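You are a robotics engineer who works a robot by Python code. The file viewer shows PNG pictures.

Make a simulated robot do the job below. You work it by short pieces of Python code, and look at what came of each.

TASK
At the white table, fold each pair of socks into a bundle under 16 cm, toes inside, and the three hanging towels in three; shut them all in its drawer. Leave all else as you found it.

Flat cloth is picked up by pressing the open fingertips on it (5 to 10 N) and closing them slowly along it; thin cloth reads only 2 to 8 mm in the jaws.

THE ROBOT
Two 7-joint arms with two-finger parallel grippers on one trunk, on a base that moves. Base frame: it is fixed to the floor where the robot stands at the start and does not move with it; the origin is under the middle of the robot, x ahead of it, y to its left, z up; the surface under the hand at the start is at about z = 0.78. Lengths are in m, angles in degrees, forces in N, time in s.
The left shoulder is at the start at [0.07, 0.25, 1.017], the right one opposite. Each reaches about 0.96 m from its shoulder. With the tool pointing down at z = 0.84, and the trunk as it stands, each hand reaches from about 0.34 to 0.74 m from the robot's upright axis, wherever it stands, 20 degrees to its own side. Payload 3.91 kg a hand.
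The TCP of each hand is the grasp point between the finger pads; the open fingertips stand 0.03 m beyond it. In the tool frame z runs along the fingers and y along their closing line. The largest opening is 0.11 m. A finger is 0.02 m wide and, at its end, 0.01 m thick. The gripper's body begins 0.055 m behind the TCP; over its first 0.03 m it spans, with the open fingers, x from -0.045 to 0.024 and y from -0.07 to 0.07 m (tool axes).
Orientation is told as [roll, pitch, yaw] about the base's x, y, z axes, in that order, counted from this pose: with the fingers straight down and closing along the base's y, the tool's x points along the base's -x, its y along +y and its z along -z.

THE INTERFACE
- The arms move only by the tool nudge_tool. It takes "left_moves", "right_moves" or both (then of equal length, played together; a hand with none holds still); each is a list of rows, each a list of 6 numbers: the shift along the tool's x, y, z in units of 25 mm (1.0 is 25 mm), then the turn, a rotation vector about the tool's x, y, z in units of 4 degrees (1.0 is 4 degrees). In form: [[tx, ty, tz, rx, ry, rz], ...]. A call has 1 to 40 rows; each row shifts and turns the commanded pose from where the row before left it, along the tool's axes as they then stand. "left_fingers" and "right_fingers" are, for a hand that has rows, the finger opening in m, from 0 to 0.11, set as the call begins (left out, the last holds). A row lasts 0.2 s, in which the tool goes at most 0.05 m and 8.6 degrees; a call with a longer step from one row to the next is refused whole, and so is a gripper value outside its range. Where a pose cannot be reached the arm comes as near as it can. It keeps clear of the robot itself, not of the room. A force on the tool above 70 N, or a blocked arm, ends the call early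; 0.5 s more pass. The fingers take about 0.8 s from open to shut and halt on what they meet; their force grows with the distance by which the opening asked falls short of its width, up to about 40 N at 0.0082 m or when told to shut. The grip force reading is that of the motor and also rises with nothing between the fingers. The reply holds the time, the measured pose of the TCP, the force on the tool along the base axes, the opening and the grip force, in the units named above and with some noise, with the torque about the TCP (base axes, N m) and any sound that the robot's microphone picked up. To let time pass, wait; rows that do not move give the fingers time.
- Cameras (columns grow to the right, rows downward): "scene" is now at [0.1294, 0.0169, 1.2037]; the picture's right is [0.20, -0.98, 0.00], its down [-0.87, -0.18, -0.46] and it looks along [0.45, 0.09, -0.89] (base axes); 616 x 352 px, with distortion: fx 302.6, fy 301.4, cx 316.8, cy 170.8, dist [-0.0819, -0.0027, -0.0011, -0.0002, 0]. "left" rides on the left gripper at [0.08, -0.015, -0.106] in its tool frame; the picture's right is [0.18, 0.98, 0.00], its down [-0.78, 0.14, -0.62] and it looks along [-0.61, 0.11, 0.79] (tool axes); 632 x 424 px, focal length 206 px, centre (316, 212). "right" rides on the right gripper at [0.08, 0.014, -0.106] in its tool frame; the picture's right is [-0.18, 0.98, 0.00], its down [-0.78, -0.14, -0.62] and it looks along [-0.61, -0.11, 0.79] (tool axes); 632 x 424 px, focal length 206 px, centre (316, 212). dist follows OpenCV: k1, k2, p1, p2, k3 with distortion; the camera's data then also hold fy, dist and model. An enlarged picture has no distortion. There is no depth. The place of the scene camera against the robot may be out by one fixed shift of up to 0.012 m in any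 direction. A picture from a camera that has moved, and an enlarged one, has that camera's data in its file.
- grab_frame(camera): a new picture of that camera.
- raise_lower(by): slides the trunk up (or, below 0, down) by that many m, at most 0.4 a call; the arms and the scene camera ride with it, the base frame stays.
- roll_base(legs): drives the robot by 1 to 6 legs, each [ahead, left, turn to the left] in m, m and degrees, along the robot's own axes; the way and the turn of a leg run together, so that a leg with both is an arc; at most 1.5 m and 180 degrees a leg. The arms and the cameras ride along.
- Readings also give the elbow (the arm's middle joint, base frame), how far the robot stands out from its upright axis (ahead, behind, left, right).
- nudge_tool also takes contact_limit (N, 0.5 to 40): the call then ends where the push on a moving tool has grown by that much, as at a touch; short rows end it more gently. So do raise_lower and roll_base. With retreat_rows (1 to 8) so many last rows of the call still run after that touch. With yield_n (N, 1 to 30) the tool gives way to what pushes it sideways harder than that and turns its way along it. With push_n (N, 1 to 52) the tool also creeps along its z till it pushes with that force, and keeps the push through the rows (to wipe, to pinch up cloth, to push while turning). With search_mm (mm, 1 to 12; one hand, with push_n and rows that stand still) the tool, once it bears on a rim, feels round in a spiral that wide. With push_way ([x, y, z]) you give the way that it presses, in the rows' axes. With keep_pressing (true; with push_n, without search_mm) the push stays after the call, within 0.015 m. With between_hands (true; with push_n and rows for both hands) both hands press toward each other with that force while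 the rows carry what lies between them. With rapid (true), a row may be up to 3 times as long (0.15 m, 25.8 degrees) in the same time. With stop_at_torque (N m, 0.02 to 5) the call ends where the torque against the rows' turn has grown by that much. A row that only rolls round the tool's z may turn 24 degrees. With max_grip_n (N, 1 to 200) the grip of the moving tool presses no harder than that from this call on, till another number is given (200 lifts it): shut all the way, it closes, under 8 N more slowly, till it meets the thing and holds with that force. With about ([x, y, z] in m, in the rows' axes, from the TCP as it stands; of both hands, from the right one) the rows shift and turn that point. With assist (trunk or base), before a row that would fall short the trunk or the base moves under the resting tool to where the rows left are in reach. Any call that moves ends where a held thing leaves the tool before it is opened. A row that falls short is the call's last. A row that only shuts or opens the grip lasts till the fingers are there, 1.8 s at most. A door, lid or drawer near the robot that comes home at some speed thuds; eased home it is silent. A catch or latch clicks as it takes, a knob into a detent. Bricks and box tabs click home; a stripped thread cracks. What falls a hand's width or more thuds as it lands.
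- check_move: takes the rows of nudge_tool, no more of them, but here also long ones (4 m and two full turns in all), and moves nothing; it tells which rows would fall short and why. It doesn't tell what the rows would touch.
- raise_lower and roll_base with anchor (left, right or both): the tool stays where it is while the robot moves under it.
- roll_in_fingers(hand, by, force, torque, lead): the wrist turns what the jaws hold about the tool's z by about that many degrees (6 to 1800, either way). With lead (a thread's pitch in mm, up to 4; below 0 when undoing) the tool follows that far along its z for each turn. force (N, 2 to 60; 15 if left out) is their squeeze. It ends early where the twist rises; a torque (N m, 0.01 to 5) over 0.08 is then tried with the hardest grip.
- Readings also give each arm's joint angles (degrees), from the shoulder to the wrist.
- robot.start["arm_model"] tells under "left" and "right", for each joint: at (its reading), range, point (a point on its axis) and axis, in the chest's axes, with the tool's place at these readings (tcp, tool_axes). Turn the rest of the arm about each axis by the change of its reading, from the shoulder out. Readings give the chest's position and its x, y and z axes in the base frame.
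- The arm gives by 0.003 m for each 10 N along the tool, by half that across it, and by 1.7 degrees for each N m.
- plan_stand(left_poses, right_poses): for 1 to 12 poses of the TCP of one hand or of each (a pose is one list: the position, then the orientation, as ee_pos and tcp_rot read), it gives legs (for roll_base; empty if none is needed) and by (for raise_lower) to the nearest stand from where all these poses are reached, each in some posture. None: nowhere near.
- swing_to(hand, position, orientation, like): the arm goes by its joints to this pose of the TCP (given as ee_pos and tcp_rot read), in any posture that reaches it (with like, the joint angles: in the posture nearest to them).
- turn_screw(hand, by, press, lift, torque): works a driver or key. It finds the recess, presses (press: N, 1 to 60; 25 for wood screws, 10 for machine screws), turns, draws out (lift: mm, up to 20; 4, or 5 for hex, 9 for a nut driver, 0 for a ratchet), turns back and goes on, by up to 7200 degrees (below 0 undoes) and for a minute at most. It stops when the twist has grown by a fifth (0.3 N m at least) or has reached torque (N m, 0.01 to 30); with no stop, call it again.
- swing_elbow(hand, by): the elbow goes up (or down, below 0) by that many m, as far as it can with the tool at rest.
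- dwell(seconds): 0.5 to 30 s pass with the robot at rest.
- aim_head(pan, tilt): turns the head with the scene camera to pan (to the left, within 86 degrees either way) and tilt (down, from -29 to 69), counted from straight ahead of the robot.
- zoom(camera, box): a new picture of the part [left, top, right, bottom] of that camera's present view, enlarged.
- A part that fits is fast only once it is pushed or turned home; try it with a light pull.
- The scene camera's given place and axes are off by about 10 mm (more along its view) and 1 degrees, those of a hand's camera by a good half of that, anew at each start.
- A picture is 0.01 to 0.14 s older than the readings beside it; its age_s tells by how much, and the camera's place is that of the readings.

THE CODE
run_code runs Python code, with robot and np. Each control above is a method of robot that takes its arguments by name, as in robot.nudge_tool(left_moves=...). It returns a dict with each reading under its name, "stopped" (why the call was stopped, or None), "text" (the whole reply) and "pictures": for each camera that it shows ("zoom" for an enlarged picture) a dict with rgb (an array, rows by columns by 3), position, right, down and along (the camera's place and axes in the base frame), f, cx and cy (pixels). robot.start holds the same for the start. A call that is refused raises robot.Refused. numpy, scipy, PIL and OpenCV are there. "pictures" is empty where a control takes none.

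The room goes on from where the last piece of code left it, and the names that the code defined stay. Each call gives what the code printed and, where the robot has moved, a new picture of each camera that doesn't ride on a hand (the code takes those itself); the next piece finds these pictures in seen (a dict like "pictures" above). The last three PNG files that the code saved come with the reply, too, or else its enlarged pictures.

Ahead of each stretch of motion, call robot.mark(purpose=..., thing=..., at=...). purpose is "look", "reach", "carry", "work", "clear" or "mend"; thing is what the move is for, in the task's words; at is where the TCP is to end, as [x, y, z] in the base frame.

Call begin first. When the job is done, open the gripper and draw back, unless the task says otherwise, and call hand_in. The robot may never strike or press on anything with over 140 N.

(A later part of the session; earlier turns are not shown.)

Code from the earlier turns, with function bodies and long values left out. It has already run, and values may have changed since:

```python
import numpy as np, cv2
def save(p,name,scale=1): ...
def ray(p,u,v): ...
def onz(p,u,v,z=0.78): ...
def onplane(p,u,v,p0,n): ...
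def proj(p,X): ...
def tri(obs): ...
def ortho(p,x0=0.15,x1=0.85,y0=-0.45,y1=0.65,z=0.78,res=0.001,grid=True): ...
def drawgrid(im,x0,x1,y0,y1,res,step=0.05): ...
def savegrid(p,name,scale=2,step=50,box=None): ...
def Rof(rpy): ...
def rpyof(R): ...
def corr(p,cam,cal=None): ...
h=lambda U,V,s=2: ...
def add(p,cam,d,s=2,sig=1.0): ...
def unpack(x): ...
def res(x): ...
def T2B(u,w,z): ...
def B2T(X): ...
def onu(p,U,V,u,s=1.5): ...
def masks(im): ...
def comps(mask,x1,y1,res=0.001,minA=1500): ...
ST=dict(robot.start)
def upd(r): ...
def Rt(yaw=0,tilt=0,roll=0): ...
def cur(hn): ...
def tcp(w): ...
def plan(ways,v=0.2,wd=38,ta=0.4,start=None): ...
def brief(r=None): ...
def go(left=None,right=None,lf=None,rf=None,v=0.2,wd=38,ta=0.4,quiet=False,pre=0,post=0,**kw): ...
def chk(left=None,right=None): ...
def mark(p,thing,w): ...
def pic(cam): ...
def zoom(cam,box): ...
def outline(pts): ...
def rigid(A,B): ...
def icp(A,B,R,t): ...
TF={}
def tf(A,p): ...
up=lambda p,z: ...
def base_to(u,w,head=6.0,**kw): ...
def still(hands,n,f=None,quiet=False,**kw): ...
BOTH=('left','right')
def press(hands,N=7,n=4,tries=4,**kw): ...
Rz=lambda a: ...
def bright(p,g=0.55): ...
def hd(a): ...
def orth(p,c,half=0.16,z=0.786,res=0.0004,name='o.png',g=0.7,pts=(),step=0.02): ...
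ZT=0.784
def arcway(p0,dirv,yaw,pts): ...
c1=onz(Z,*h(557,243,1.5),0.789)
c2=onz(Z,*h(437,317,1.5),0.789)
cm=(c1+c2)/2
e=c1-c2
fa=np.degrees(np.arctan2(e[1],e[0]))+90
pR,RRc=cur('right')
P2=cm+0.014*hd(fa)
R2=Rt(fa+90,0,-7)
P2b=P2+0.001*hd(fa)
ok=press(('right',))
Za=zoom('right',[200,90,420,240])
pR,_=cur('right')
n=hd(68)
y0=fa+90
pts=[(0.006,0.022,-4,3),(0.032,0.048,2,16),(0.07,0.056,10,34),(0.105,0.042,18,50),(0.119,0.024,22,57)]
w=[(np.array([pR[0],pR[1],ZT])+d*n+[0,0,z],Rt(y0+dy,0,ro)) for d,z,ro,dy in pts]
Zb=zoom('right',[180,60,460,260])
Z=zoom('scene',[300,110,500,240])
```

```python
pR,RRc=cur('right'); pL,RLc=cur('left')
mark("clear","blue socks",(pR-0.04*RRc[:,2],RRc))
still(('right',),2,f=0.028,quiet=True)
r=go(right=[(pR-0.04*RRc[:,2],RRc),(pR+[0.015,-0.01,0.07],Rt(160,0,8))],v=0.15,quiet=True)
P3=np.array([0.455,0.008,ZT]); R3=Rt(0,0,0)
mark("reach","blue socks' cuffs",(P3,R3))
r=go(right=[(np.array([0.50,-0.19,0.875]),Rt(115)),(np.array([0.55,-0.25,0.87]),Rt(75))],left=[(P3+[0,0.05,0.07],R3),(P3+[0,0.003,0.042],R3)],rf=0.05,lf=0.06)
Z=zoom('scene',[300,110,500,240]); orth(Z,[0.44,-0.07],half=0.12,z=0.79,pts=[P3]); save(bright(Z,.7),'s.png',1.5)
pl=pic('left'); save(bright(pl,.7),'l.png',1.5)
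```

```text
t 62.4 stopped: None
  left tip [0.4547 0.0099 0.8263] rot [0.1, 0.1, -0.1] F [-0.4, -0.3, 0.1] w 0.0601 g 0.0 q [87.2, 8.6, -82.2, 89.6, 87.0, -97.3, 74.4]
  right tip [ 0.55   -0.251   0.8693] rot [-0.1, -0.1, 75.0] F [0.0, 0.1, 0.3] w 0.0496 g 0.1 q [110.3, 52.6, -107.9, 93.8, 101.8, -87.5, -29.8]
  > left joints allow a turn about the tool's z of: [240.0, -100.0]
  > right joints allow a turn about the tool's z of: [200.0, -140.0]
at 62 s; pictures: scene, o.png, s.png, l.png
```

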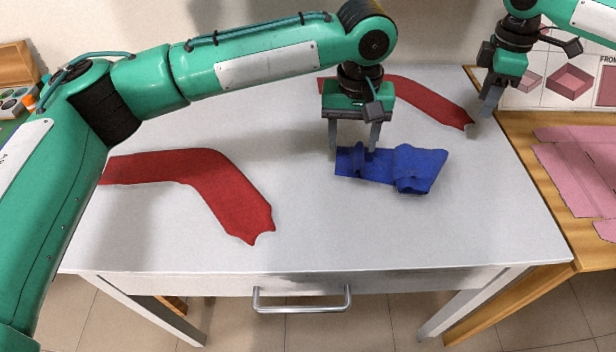

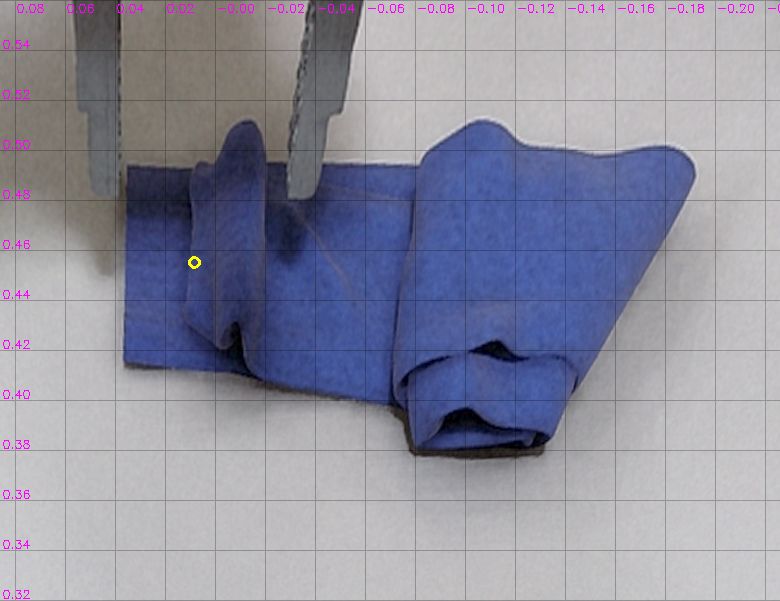

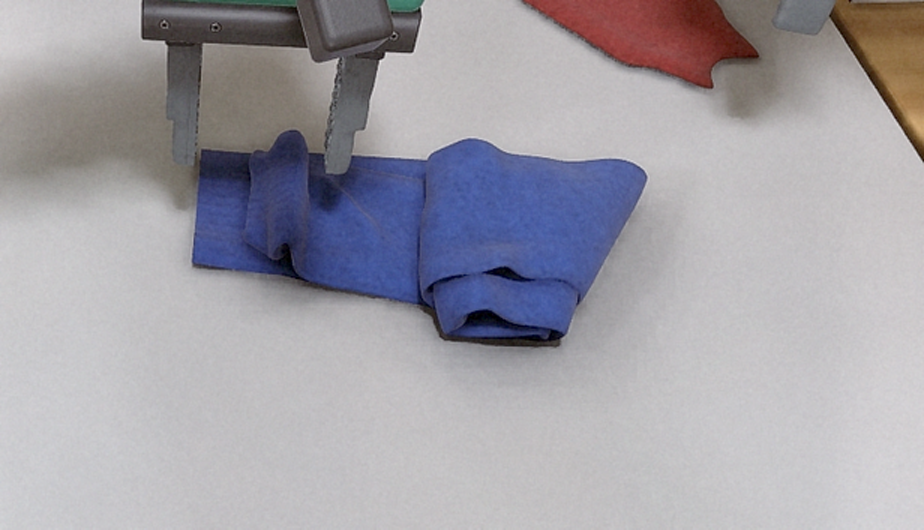

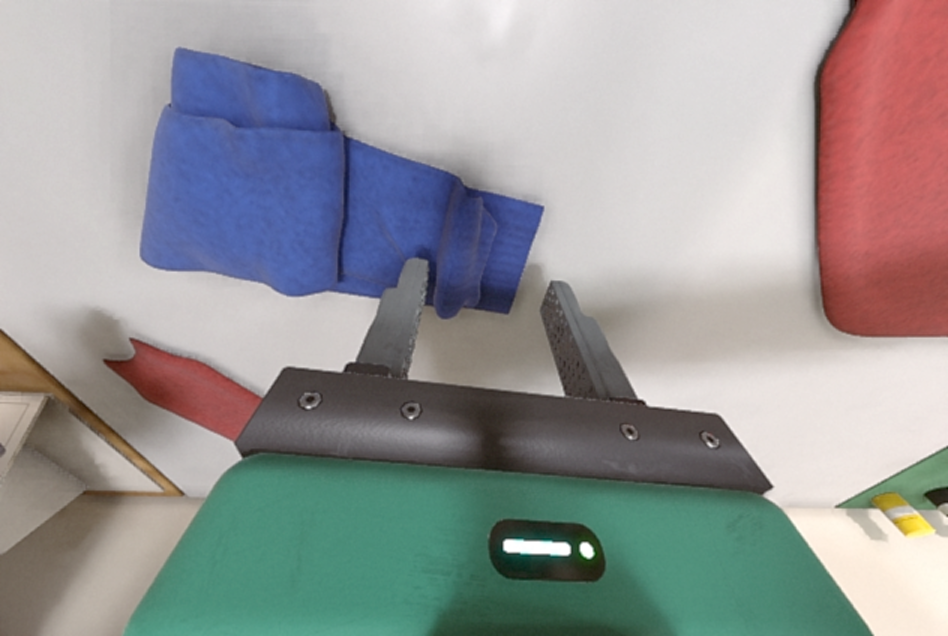

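```python
P3=np.array([0.455,0.008,ZT]); R3=Rt(0,0,-3)
mark("work","blue socks' cuffs",(P3,R3))
r=go(left=[(up(P3,0.004),R3)],lf=0.055,v=0.06,quiet=True)
ok=press(('left',))
Za=zoom('left',[200,100,440,260])
if ok: r=still(('left',),5,f=0.0,push_n=7,max_grip_n=20)
Zb=zoom('left',[200,100,440,260]); save(np.hstack([bright(Za),bright(Zb)]),'r.png',1)
Z=zoom('scene',[300,110,500,240]); orth(Z,[0.44,-0.07],half=0.12,z=0.79,pts=[cur('left')[0]])
```

```text
t 65.0 stopped: None
  left tip [0.4551 0.0079 0.7817] rot [-2.9, 0.0, 0.0] F [-0.4, -0.2, 7.0] w 0.0551 g 0.1 q [82.7, 10.0, -83.3, 90.5, 83.5, -92.6, 73.7]
  right tip [ 0.55   -0.2504  0.87  ] rot [0.1, -0.1, 75.1] F [-0.1, 0.1, 0.0] w 0.0496 g 0.1 q [110.2, 52.4, -107.8, 93.6, 102.0, -87.6, -29.9]
  > left joints allow a turn about the tool's z of: [240.0, -100.0]
t 68.8 stopped: None
  left tip [0.4547 0.0078 0.782 ] rot [-3.3, 0.0, 0.4] F [-0.6, 0.7, 7.1] w 0.0062 g 17.9 q [82.5, 10.2, -83.0, 90.7, 83.4, -92.4, 74.0]
  right tip [ 0.5501 -0.2505  0.87  ] rot [0.1, -0.1, 75.1] F [0.1, 0.2, -0.2] w 0.0496 g 0.1 q [110.2, 52.4, -107.8, 93.6, 102.0, -87.6, -29.9]
  > left joints allow a turn about the tool's z of: [240.0, -100.0]
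at 69 s; pictures: scene, r.png, o.png
```

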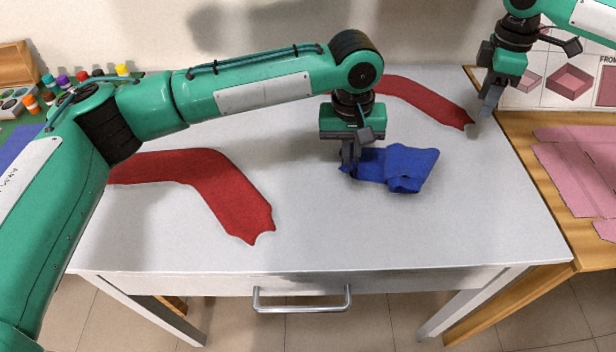

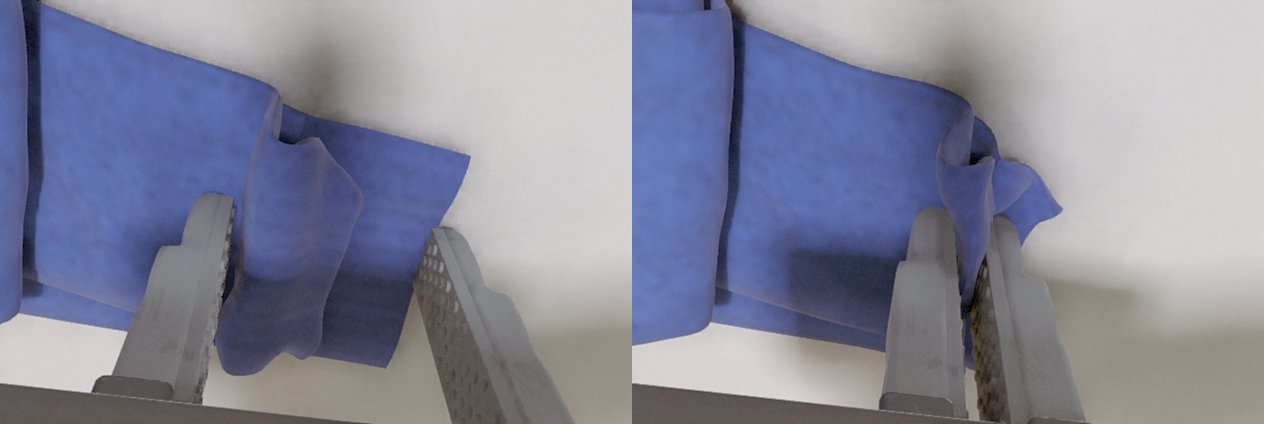

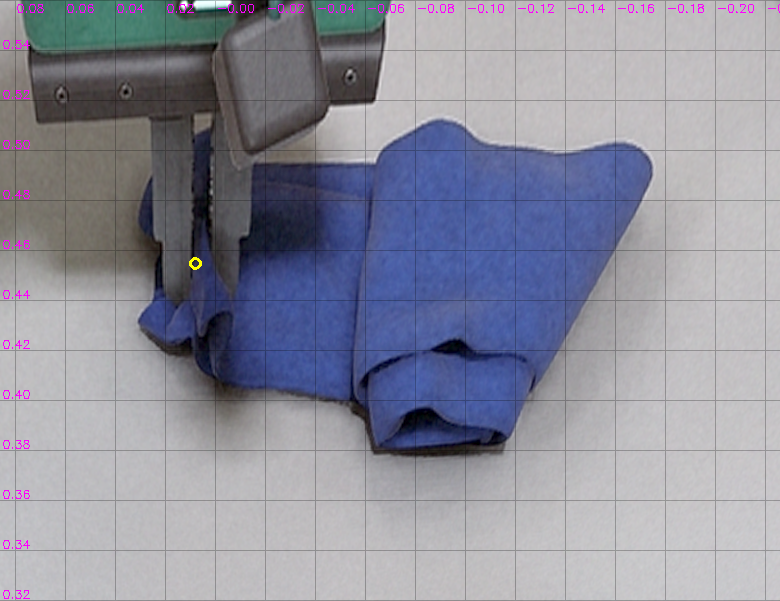

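```python
pL,_=cur('left')
pts=[(0.006,0.018,-2),(0.03,0.046,3),(0.062,0.056,9),(0.094,0.044,16),(0.112,0.027,20)]
w=[(np.array([pL[0]-0.004*d/0.1,pL[1]-d,0.781+z]),Rt(0,0,ro)) for d,z,ro in pts]
chk(left=w)
mark("work","blue socks' cuffs",w[-1])
r=go(left=w,v=0.09)
Zb=zoom('left',[180,80,480,280]); save(bright(Zb),'r.png',1.5)
Z=zoom('scene',[300,110,500,240]); save(bright(Z,.7),'s.png',1.5)
```

```text
every row is in reach
t 71.5 stopped: None
  left tip [ 0.4503 -0.1046  0.8052] rot [20.5, 0.2, -0.4] F [-0.1, 0.6, 2.4] w 0.0059 g 22.2 q [94.9, -18.7, -96.9, 62.2, 92.2, -104.3, 73.3]
  right tip [ 0.5502 -0.2504  0.8698] rot [0.1, -0.1, 75.1] F [0.2, 0.1, 0.0] w 0.0496 g 0.0 q [110.2, 52.3, -107.2, 93.5, 102.0, -88.2, -29.8]
  > left joints allow a turn about the tool's z of: [240.0, -100.0]
at 73 s; pictures: scene, r.png, s.png
```

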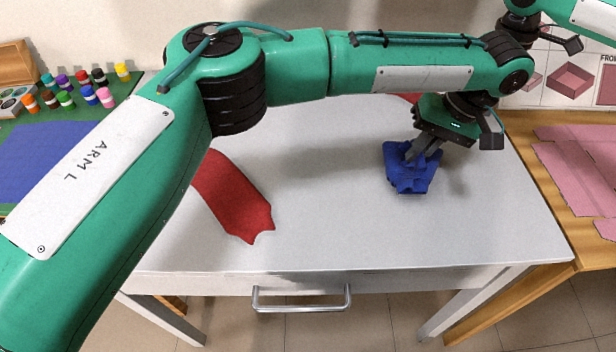

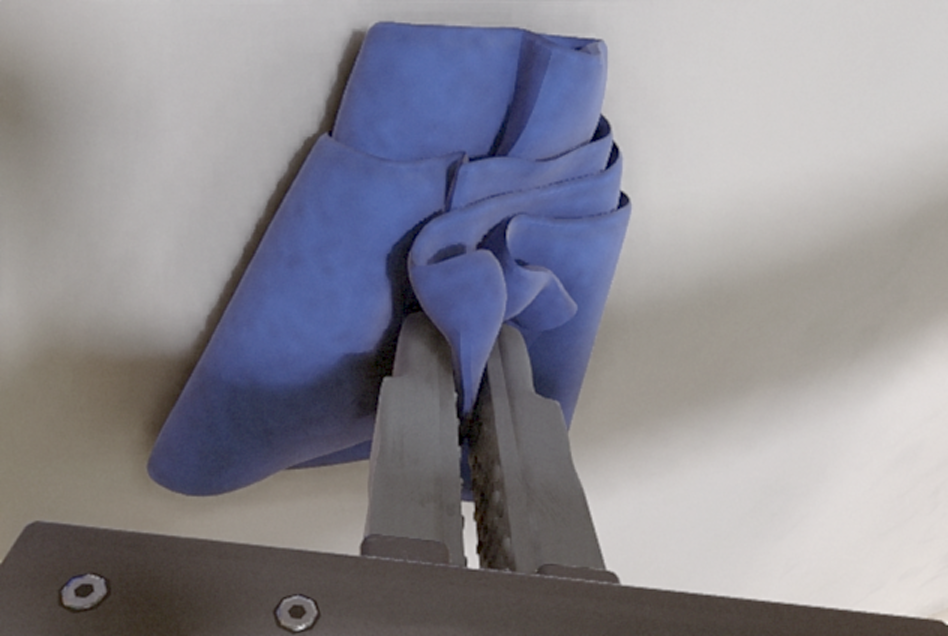

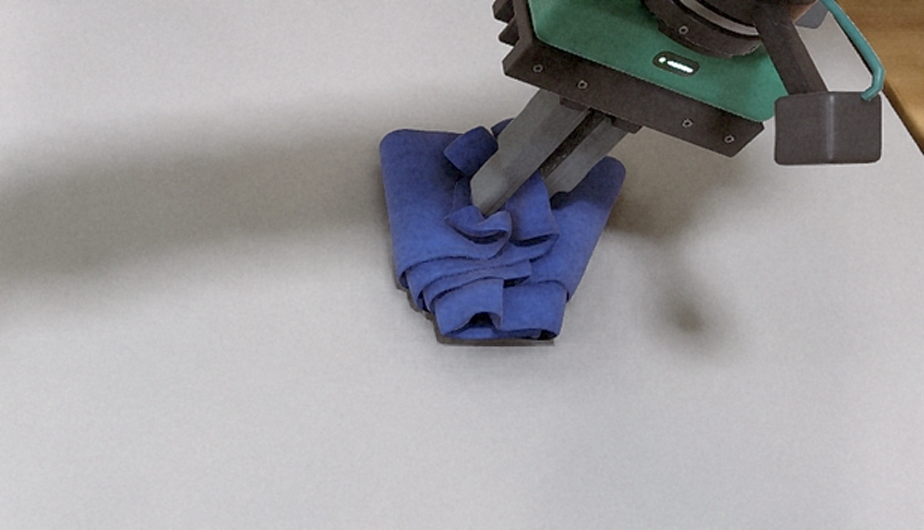

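```python
pL,RLc=cur('left'); pR,RRc=cur('right')
mark("clear","blue socks",(pL-0.04*RLc[:,2],RLc))
still(('left',),2,f=0.024,quiet=True)
legr=np.array([0.158,-0.987,0])
G1=np.array([0.7165,0.0918,0.782])+0.023*legr; RL=Rt(9,26)
G2=np.array([0.5831,-0.2604,0.785])+0.06*hd(47); G2[2]=0.785; RR=Rt(47)
wl=[(pL-0.04*RLc[:,2],RLc),(np.array([0.52,-0.04,0.865]),Rt(3,10,8)),(G1+[-0.07,0,0.05],RL),(G1+[-0.002,0,0.016],RL)]
wr=[(pR,RRc),(pR+[0.01,0,0],Rt(70)),(G2+[-0.02,-0.01,0.045],Rt(52)),(up(G2,0.012),RR)]
chk(wl,wr)
mark("reach","far red sock",(G1,RL))
r=go(left=wl,right=wr,v=0.18)
PS=pic('scene')
Z=zoom('scene',[340,120,480,215]); orth(Z,[0.44,-0.10],half=0.12,z=0.795,name='o.png'); save(bright(Z,.7),'s.png',1.5)
pl=pic('left');pr=pic('right'); save(np.hstack([pl['rgb'],pr['rgb']]),'r.png',1)
```

```text
every row is in reach
t 77.8 stopped: None
  left tip [0.7177 0.0705 0.7996] rot [0.2, -26.3, 9.1] F [-0.4, -0.1, 0.0] w 0.0239 g 0.1 q [90.9, 0.4, -95.3, 51.7, 71.5, -71.5, 58.5]
  right tip [ 0.6237 -0.2154  0.7973] rot [0.0, -0.1, 47.2] F [0.1, -0.1, 0.0] w 0.0496 g 0.2 q [101.8, 41.4, -109.1, 78.1, 100.9, -80.6, -6.7]
  > left joints allow a turn about the tool's z of: [230.0, -120.0]
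  > right joints allow a turn about the tool's z of: [180.0, -160.0]
at 78 s; pictures: scene, o.png, s.png, r.png
```

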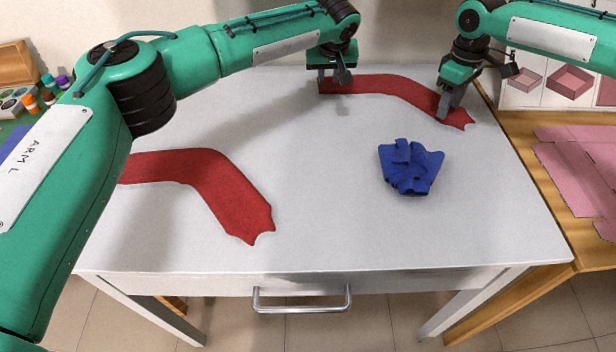

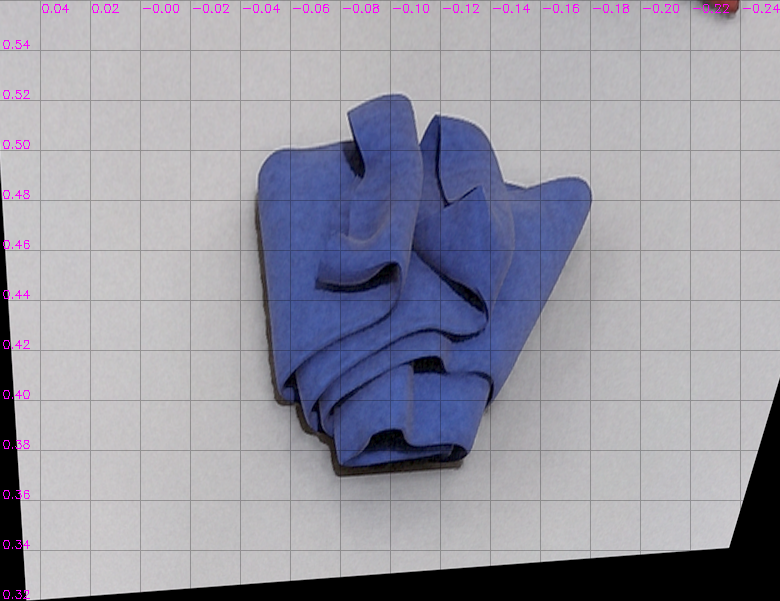

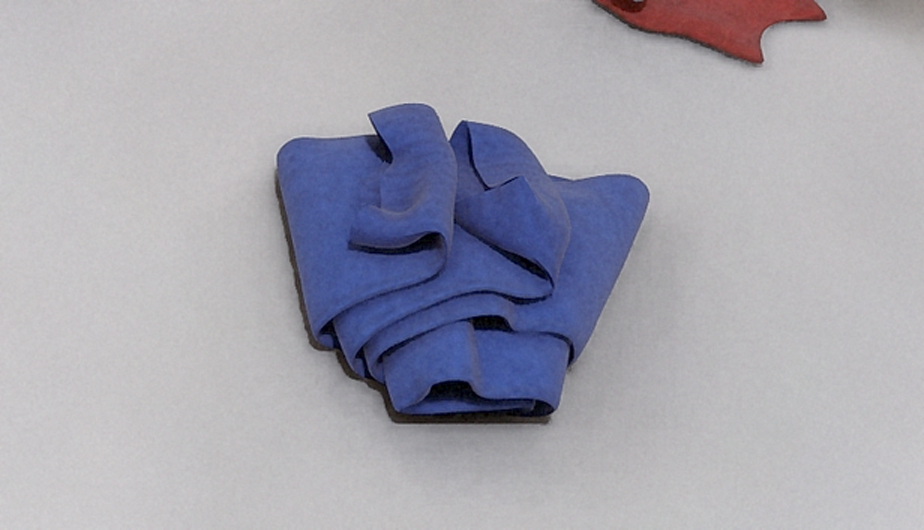

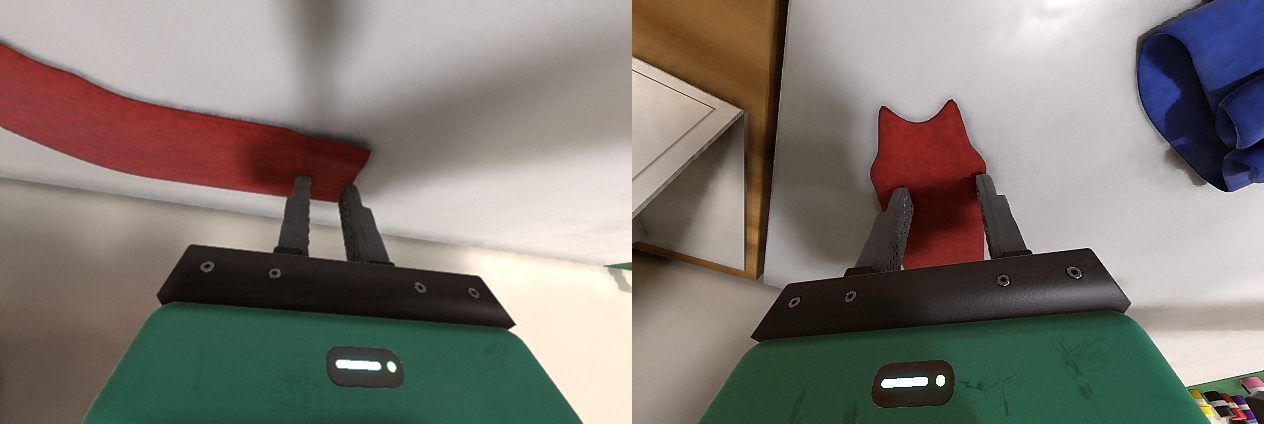

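```python
mark("work","far red sock",(G1,RL))
r=go(left=[(G1+[0.005,0,0.006],RL)],right=[(up(G2,0.004),RR)],lf=0.042,v=0.05,quiet=True)
ok=press(BOTH)
Za=zoom('left',[220,120,420,250])
if ok: r=still(BOTH,5,f=0.0,push_n=7,max_grip_n=20)
Zb=zoom('left',[220,120,420,250]); save(np.hstack([bright(Za),bright(Zb)]),'l.png',1)
pr=pic('right'); save(pr,'r.png',1)
```

```text
t 80.2 stopped: None
  left tip [0.7276 0.0692 0.7851] rot [-0.1, -25.9, 9.2] F [-1.7, 0.0, 6.3] w 0.0419 g 0.5 q [89.2, -1.7, -95.0, 46.6, 71.5, -70.0, 55.9]
  right tip [ 0.6243 -0.2167  0.7864] rot [0.0, -0.3, 46.6] F [0.5, -1.2, 7.1] w 0.0496 g 0.0 q [101.2, 41.2, -110.2, 77.7, 100.9, -79.1, -6.5]
  > left joints allow a turn about the tool's z of: [220.0, -120.0]
  > right joints allow a turn about the tool's z of: [180.0, -160.0]
t 83.7 stopped: None
  left tip [0.7284 0.0686 0.7849] rot [0.1, -26.0, 9.1] F [0.0, 0.2, 7.5] w 0.0032 g 21.6 q [89.1, -1.9, -94.9, 46.3, 71.2, -70.1, 55.7]
  right tip [ 0.6245 -0.2163  0.7864] rot [-0.2, -0.1, 46.6] F [0.0, 0.3, 8.0] w 0.0041 g 19.9 q [101.0, 41.1, -109.9, 77.6, 100.6, -79.4, -6.4]
  > left joints allow a turn about the tool's z of: [220.0, -120.0]
  > right joints allow a turn about the tool's z of: [180.0, -160.0]
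at 84 s; pictures: scene, l.png, r.png
```

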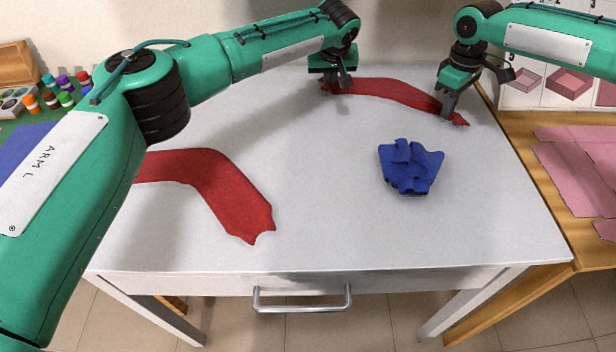

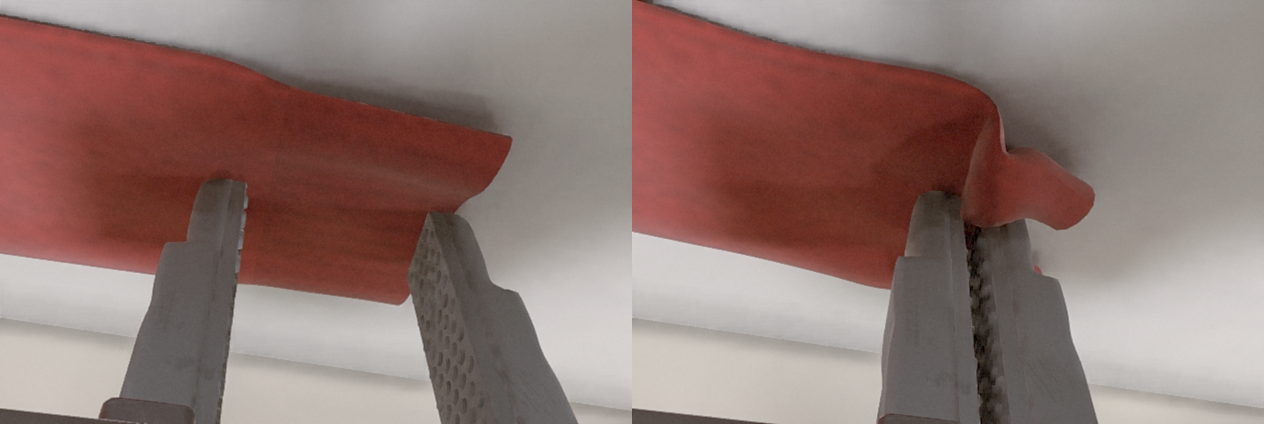

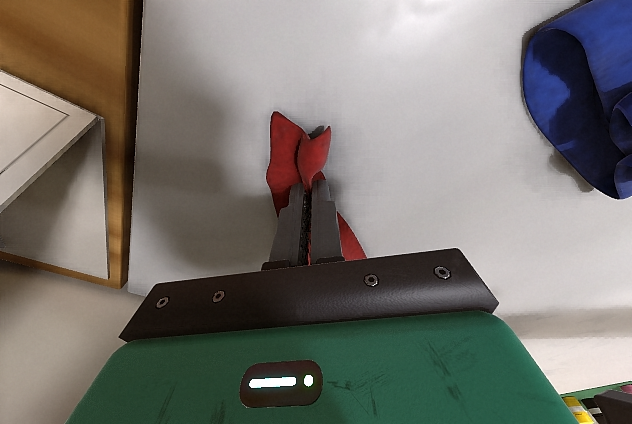

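```python
A1,RA1=cur('left'); A2,RA2=cur('right')
dth=TF['rR'][2]
B1=tf('rR',A1+0.017*legr);B2=tf('rR',A2); RB1=Rz(dth)@RA1; RB2=Rz(dth)@RA2
ch=(B2-B1); ch[2]=0; ch/=np.linalg.norm(ch); nrm=np.array([-ch[1],ch[0],0]); print(B1,B2,nrm)
wl=[(A1+[-0.018,-0.003,0.025],RA1),(A1+[-0.10,0.03,0.125],RA1),(B1+0.085*nrm+[0.02,-0.1,0.145],RB1),(B1+0.088*nrm+[0,0,0.115],RB1)]
wr=[(A2+[-0.015,0,0.025],RA2),(A2+[-0.09,0.035,0.125],RA2),(B2+0.085*nrm+[0.02,-0.1,0.145],RB2),(B2+0.088*nrm+[0,0,0.115],RB2)]
arc=[(0.082,0.07),(0.045,0.047),(0.003,0.016)]
chk(wl+[(B1+o*nrm+[0,0,z],RB1) for o,z in arc],wr+[(B2+o*nrm+[0,0,z],RB2) for o,z in arc])
mark("carry","far red sock",(B1,RB1))
r=go(left=wl,right=wr,v=0.16)
PS=pic('scene'); save(PS,'s.png',2)
pl=pic('left');pr=pic('right'); save(np.hstack([pl['rgb'],pr['rgb']]),'r.png',1)
```

```text
[0.411  0.4648 0.7849] [0.3155 0.1925 0.7864] [ 0.9436 -0.331   0.    ]
every row is in reach
t 88.7 stopped: None
  left tip [0.4954 0.4368 0.8954] rot [0.0, -25.8, 11.3] F [-0.2, -0.5, 0.0] w 0.0032 g 20.8 q [100.6, 62.1, -91.3, 108.5, 76.7, -80.1, 52.6]
  right tip [0.3976 0.162  0.8981] rot [-0.1, 0.3, 48.8] F [0.3, 0.2, -0.1] w 0.0041 g 20.5 q [112.6, 6.3, -100.8, 92.5, 112.2, -81.6, 39.7]
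  > left joints allow a turn about the tool's z of: [220.0, -120.0]
  > right joints allow a turn about the tool's z of: [160.0, -210.0]
at 89 s; pictures: scene, s.png, r.png
```

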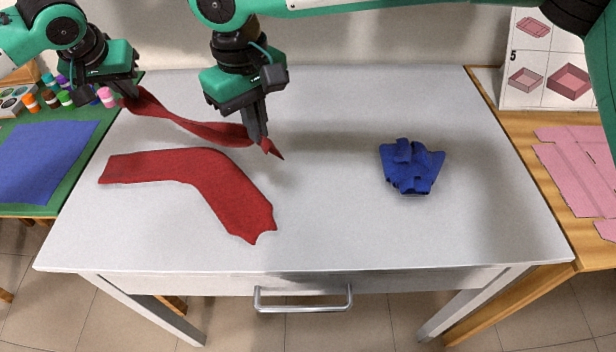

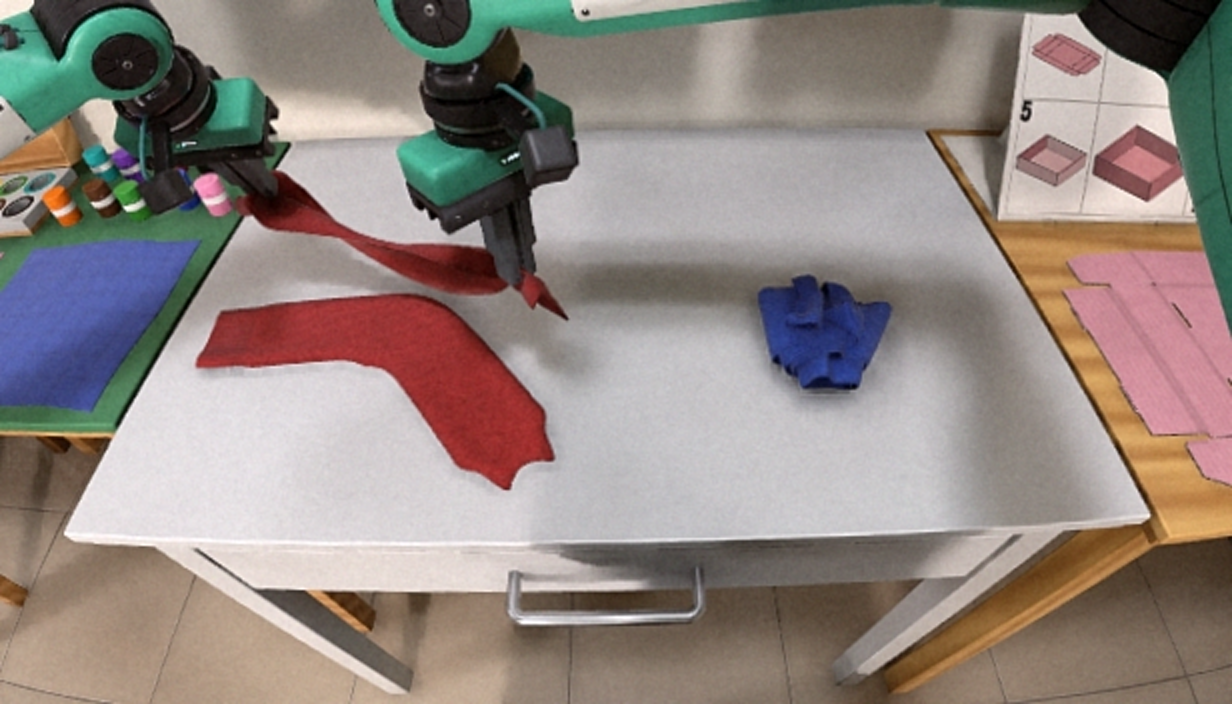

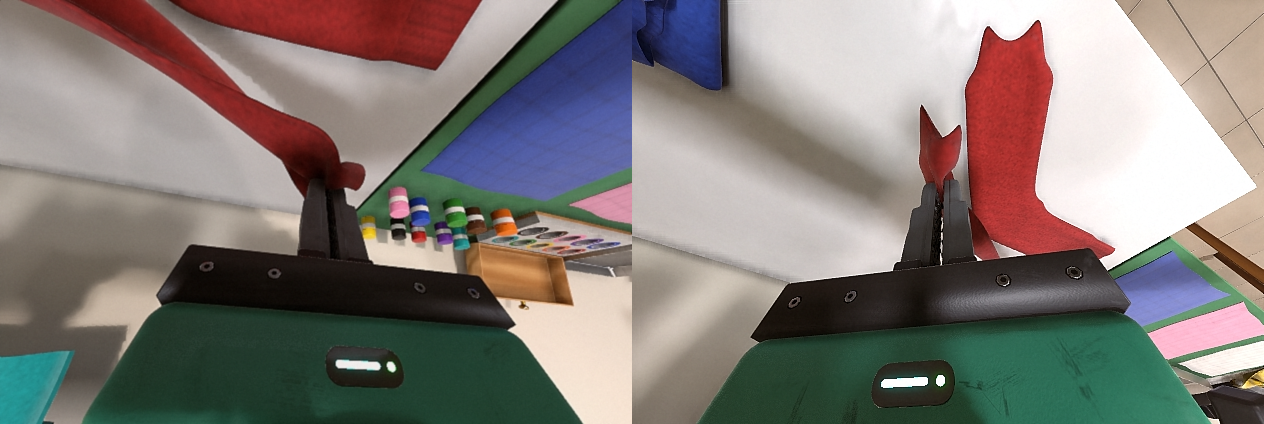

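```python
arc=[(0.08,0.082),(0.045,0.05),(0.002,0.014)]
r=go(left=[(B1+o*nrm+[0,0,z],RB1) for o,z in arc],right=[(B2+o*nrm+[0,0,z],RB2) for o,z in arc],v=0.10)
Z=zoom('scene',[70,100,320,260]); save(bright(Z,.7),'s.png',2)
pl=pic('left');pr=pic('right'); save(np.hstack([bright(pl,.7),bright(pr,.7)]),'r.png',1)
```

```text
t 91.0 stopped: None
  left tip [0.4126 0.4629 0.799 ] rot [-0.1, -26.1, 11.7] F [-0.2, -0.4, 0.2] w 0.0032 g 21.1 q [91.0, 75.1, -94.6, 122.2, 66.4, -71.4, 56.9]
  right tip [0.3169 0.1921 0.7995] rot [-0.2, -0.2, 49.2] F [0.4, 0.1, 0.3] w 0.004 g 20.2 q [107.4, -0.4, -106.0, 101.4, 104.2, -71.3, 54.0]
  > left joints allow a turn about the tool's z of: [230.0, -110.0]
  > right joints allow a turn about the tool's z of: [140.0, -220.0]
at 91 s; pictures: scene, s.png, r.png
```

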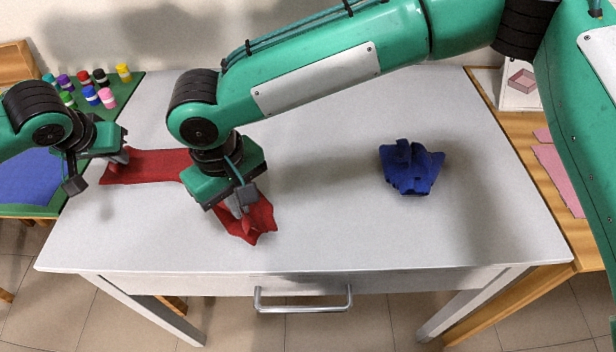

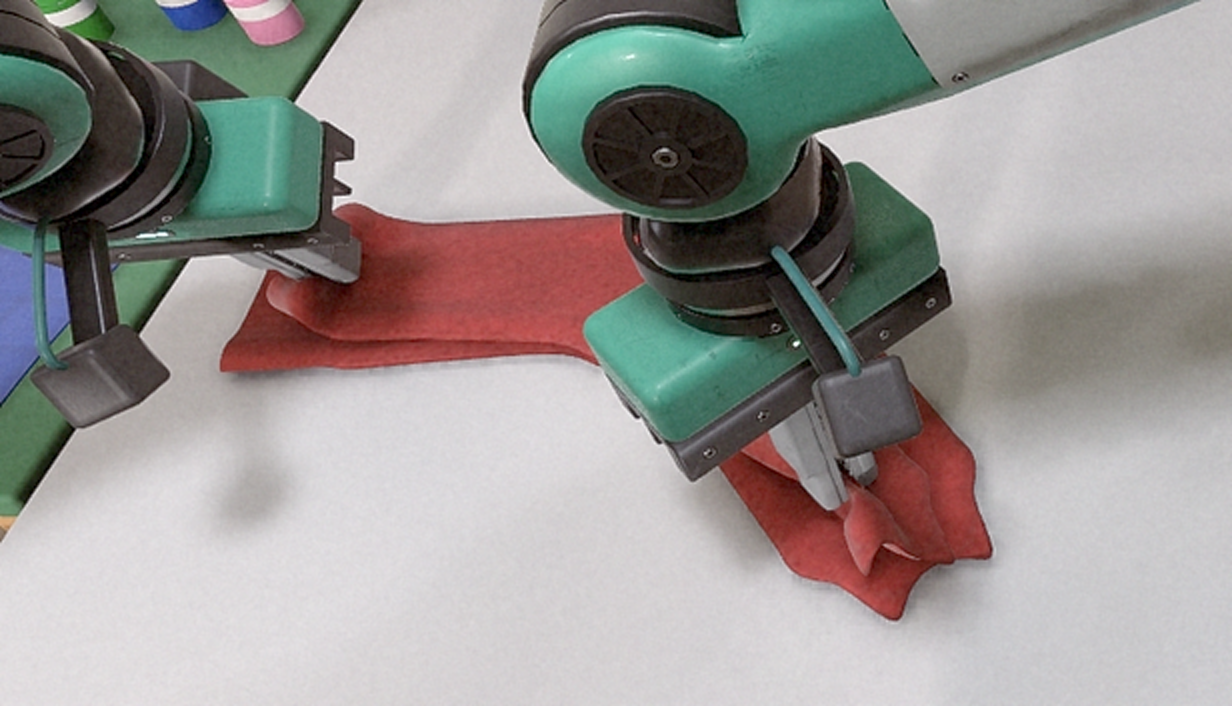

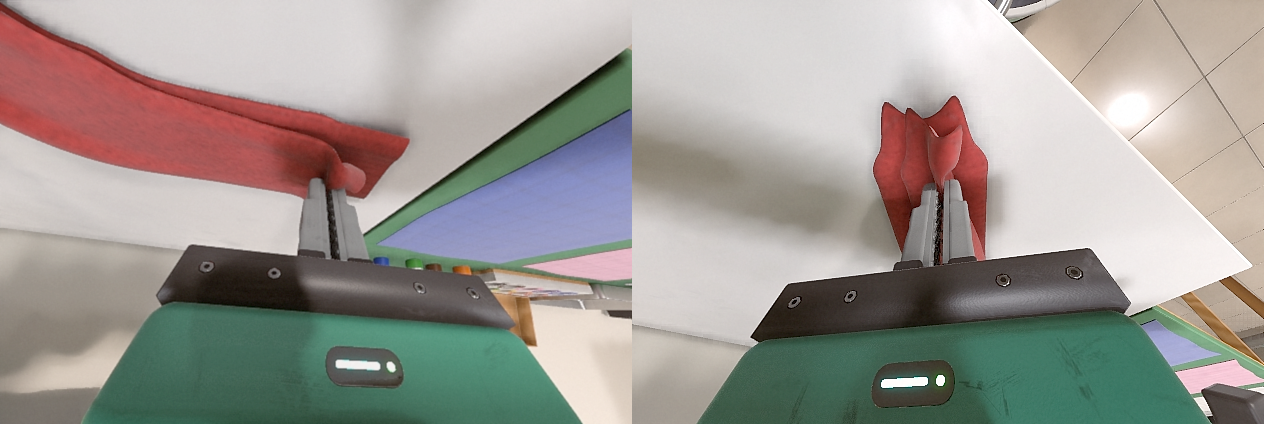

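```python
mark("clear","far red sock",(B1,RB1))
r=go(left=[(B1+[-0.002,0.002,0.003],RB1)],right=[(B2+[0,0,0.0025],RB2)],v=0.05,quiet=True)
pL,RLc=cur('left'); pR,RRc=cur('right')
r=go(left=[(pL+0.017*hd(101),RLc)],right=[(pR,RRc)],lf=0.042,rf=0.05,v=0.06,post=1)
fb=47.5
TIP=np.array([0.277,0.1444,ZT]); P1=TIP+0.026*hd(fb); R1=Rt(fb+90,0,-4)
pL,RLc=cur('left'); pR,RRc=cur('right')
mark("reach","red socks' toes",(P1,R1))
r=go(left=[(pL+[-0.012,0,0.035],RLc),(pL+[-0.015,0.02,0.07],Rt(0,14)),(pL+[-0.02,0.04,0.085],Rt(-15,0))],
     right=[(pR+[-0.003,-0.003,0.028],Rt(57)),(P1+[0.008,0.008,0.04],Rt(108,0,-2)),(P1+[0,0,0.014],R1)],rf=0.05,lf=0.045)
Z=zoom('scene',[70,100,320,260]); orth(Z,[0.38,0.33],pts=[P1])
pr=pic('right'); save(bright(pr,.7),'r.png',1.5)
pl=pic('left'); save(bright(pl,.7),'l.png',1.5)
```

```text
t 93.4 stopped: None
  left tip [0.4065 0.4842 0.7882] rot [0.1, -26.1, 11.3] F [-0.5, -0.5, 0.1] w 0.0422 g 0.0 q [89.5, 77.8, -94.7, 121.4, 66.1, -69.2, 53.6]
  right tip [0.3159 0.1924 0.7902] rot [-0.2, -0.1, 48.7] F [0.1, 0.2, 0.2] w 0.0504 g 0.1 q [106.6, -0.7, -106.6, 101.4, 103.4, -70.9, 54.9]
  > left joints allow a turn about the tool's z of: [220.0, -120.0]
  > right joints allow a turn about the tool's z of: [140.0, -220.0]
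t 96.6 stopped: None
  left tip [0.3867 0.5245 0.8726] rot [-0.1, 0.0, -15.0] F [-0.3, -0.8, 0.1] w 0.0452 g 0.1 q [100.4, 71.6, -91.3, 103.0, 95.0, -97.4, 10.6]
  right tip [0.2952 0.1634 0.7976] rot [-4.0, -0.2, 137.9] F [0.2, 0.3, 0.1] w 0.0504 g 0.1 q [102.7, 5.3, -101.2, 111.3, 94.6, -74.2, -27.1]
  > left joints allow a turn about the tool's z of: [180.0, -160.0]
  > right joints allow a turn about the tool's z of: [200.0, -140.0]
at 97 s; pictures: scene, o.png, r.png, l.png
```

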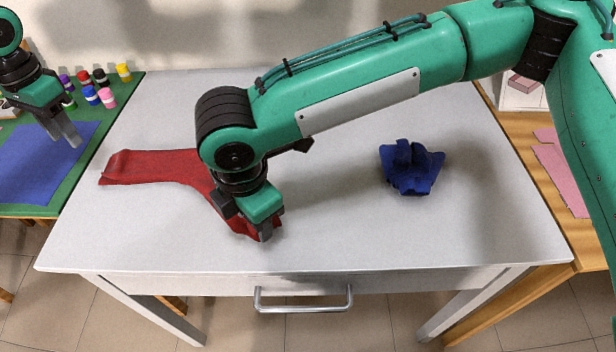

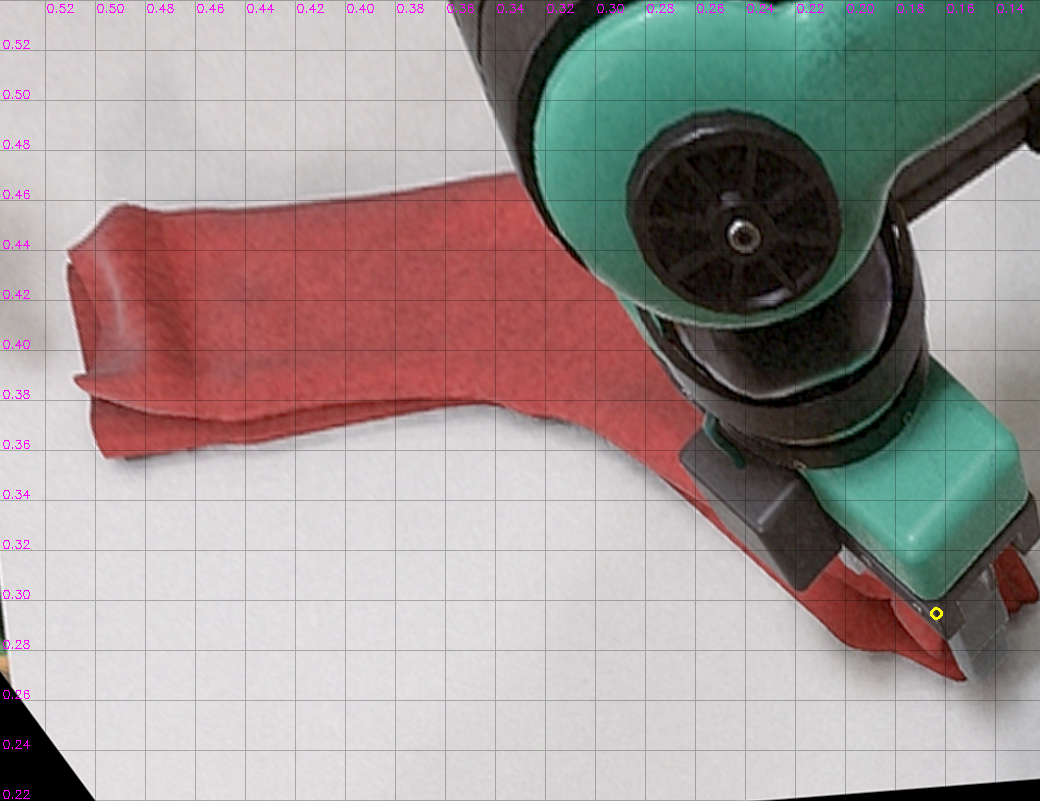

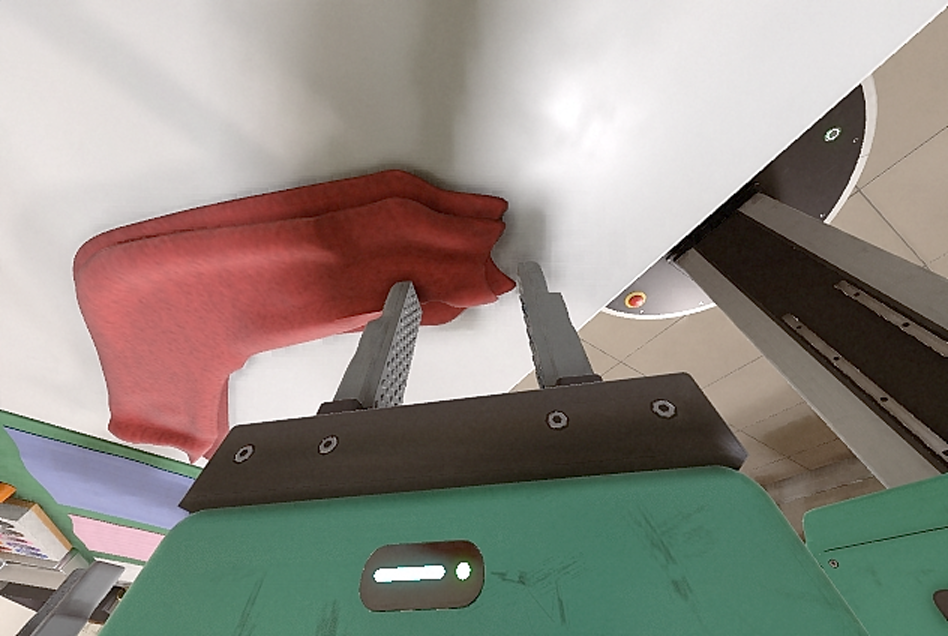

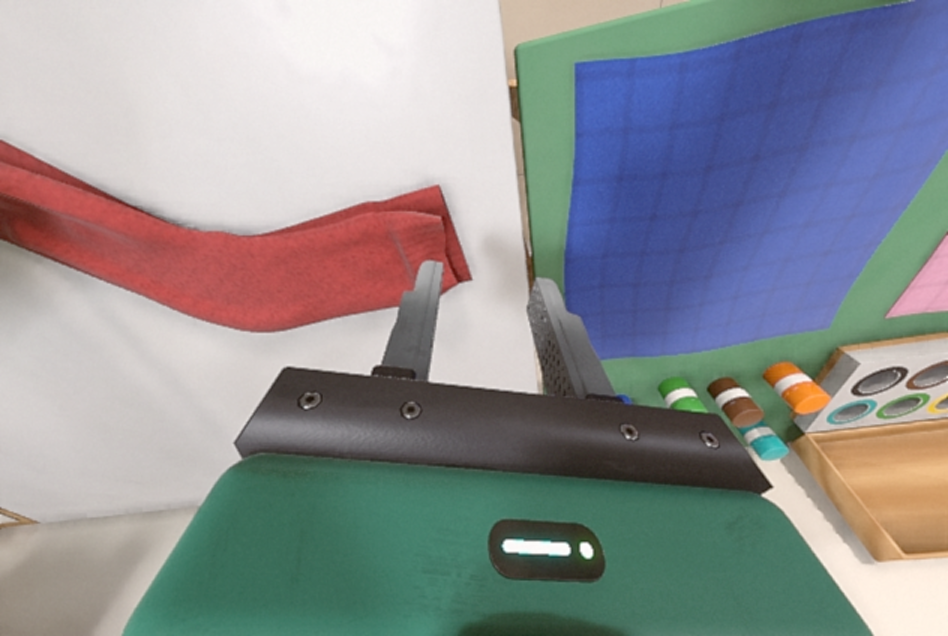

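```python
bx,by,bh=ST['robot x, y, heading']
for z in (0.15,0.2,0.25,0.3,0.35):
    print(z,[ (Rz(-bh)@(onz(pr,*h(*q,1.5),z)-[bx,by,0]))[:2] for q in((757,192),(682,252))])
mark("work","red socks' toes",(P1,R1))
r=go(right=[(np.array([P1[0],P1[1],0.790]),R1)],v=0.05,quiet=True)
ok=press(('right',))
Za=zoom('right',[220,110,400,240])
if ok: r=still(('right',),5,f=0.0,push_n=7,max_grip_n=20)
Zb=zoom('right',[220,110,400,240]); save(np.hstack([bright(Za),bright(Zb)]),'r.png',1)
pR,_=cur('right')
w=arcway(pR,hd(fb),fb+90,[(0.008,0.022,-2),(0.038,0.05,5),(0.08,0.056,15),(0.116,0.04,24),(0.128,0.022,28)])
chk(right=w)
```

```text
0.15 [array([-0.1728, -0.1045]), array([-0.1646,  0.0809])]
0.2 [array([-0.1328, -0.0963]), array([-0.1252,  0.0772])]
0.25 [array([-0.0929, -0.0881]), array([-0.0858,  0.0735])]
0.3 [array([-0.053 , -0.0799]), array([-0.0464,  0.0697])]
0.35 [array([-0.013 , -0.0717]), array([-0.007,  0.066])]
t 98.6 stopped: None
  left tip [0.3867 0.5243 0.8726] rot [0.0, 0.0, -14.9] F [-0.3, -0.7, 0.1] w 0.0452 g 0.1 q [100.3, 71.6, -91.3, 103.1, 94.9, -97.4, 10.7]
  right tip [0.294  0.1641 0.7865] rot [-4.3, 0.0, 137.3] F [1.1, 0.0, 7.7] w 0.0503 g 0.0 q [102.5, 4.7, -102.7, 111.4, 93.5, -72.9, -25.8]
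  > right joints allow a turn about the tool's z of: [200.0, -140.0]
t 102.0 stopped: None
  left tip [0.3866 0.5243 0.8728] rot [0.0, 0.0, -14.9] F [-0.4, -0.7, 0.2] w 0.0452 g 0.1 q [100.4, 71.6, -91.3, 103.0, 94.9, -97.4, 10.7]
  right tip [0.2947 0.1645 0.787 ] rot [-4.1, 0.0, 137.5] F [0.8, 1.4, 7.2] w 0.0039 g 21.3 q [102.4, 4.7, -102.6, 111.1, 93.7, -73.1, -26.3]
  > right joints allow a turn about the tool's z of: [200.0, -140.0]
every row is in reach
at 102 s; pictures: scene, r.png
```

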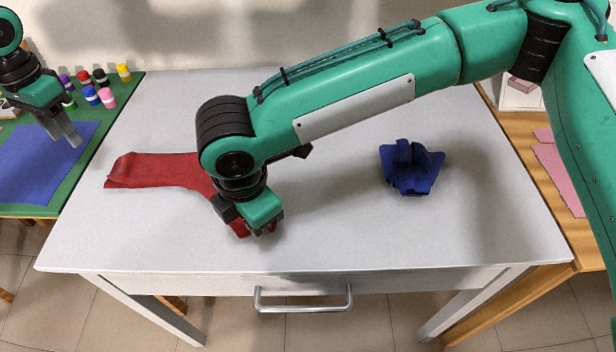

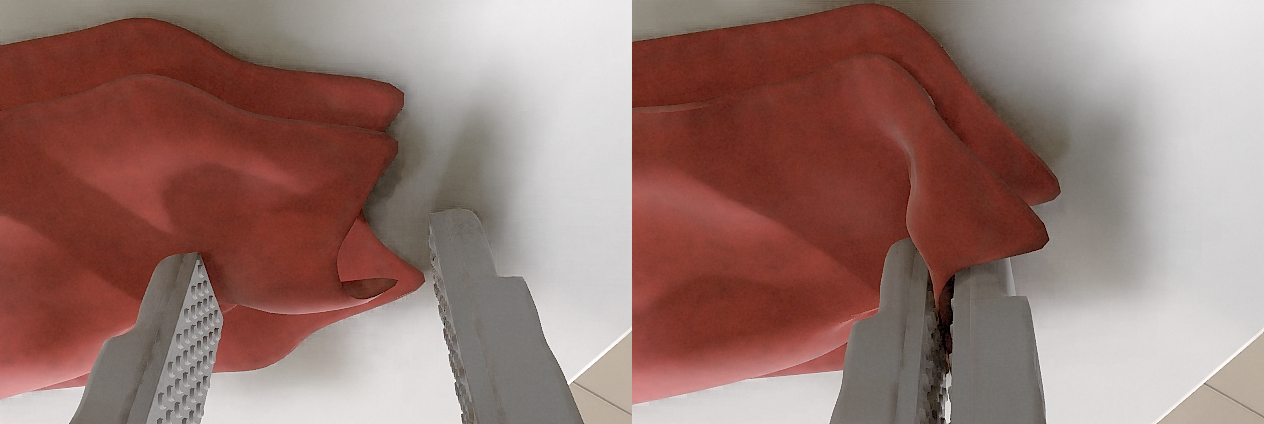

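```python
mark("work","red socks' toes",w[-1])
r=go(right=w[:2],v=0.08)
Zb=zoom('right',[180,60,460,260]); save(bright(Zb),'r.png',1.5)
Z=zoom('scene',[170,150,330,260]); save(bright(Z,.7),'s.png',1.5)
```

```text
t 104.0 stopped: None
  left tip [0.3868 0.5244 0.8727] rot [0.0, 0.0, -14.9] F [-0.4, -0.6, -0.1] w 0.0452 g 0.1 q [100.4, 71.6, -91.3, 103.1, 94.9, -97.5, 10.7]
  right tip [0.3198 0.1923 0.8309] rot [5.2, 0.0, 137.4] F [-0.1, -0.2, -0.1] w 0.0039 g 21.0 q [103.3, -0.2, -98.1, 96.7, 106.4, -83.6, -36.9]
  > right joints allow a turn about the tool's z of: [230.0, -130.0]
at 104 s; pictures: scene, r.png, s.png
```

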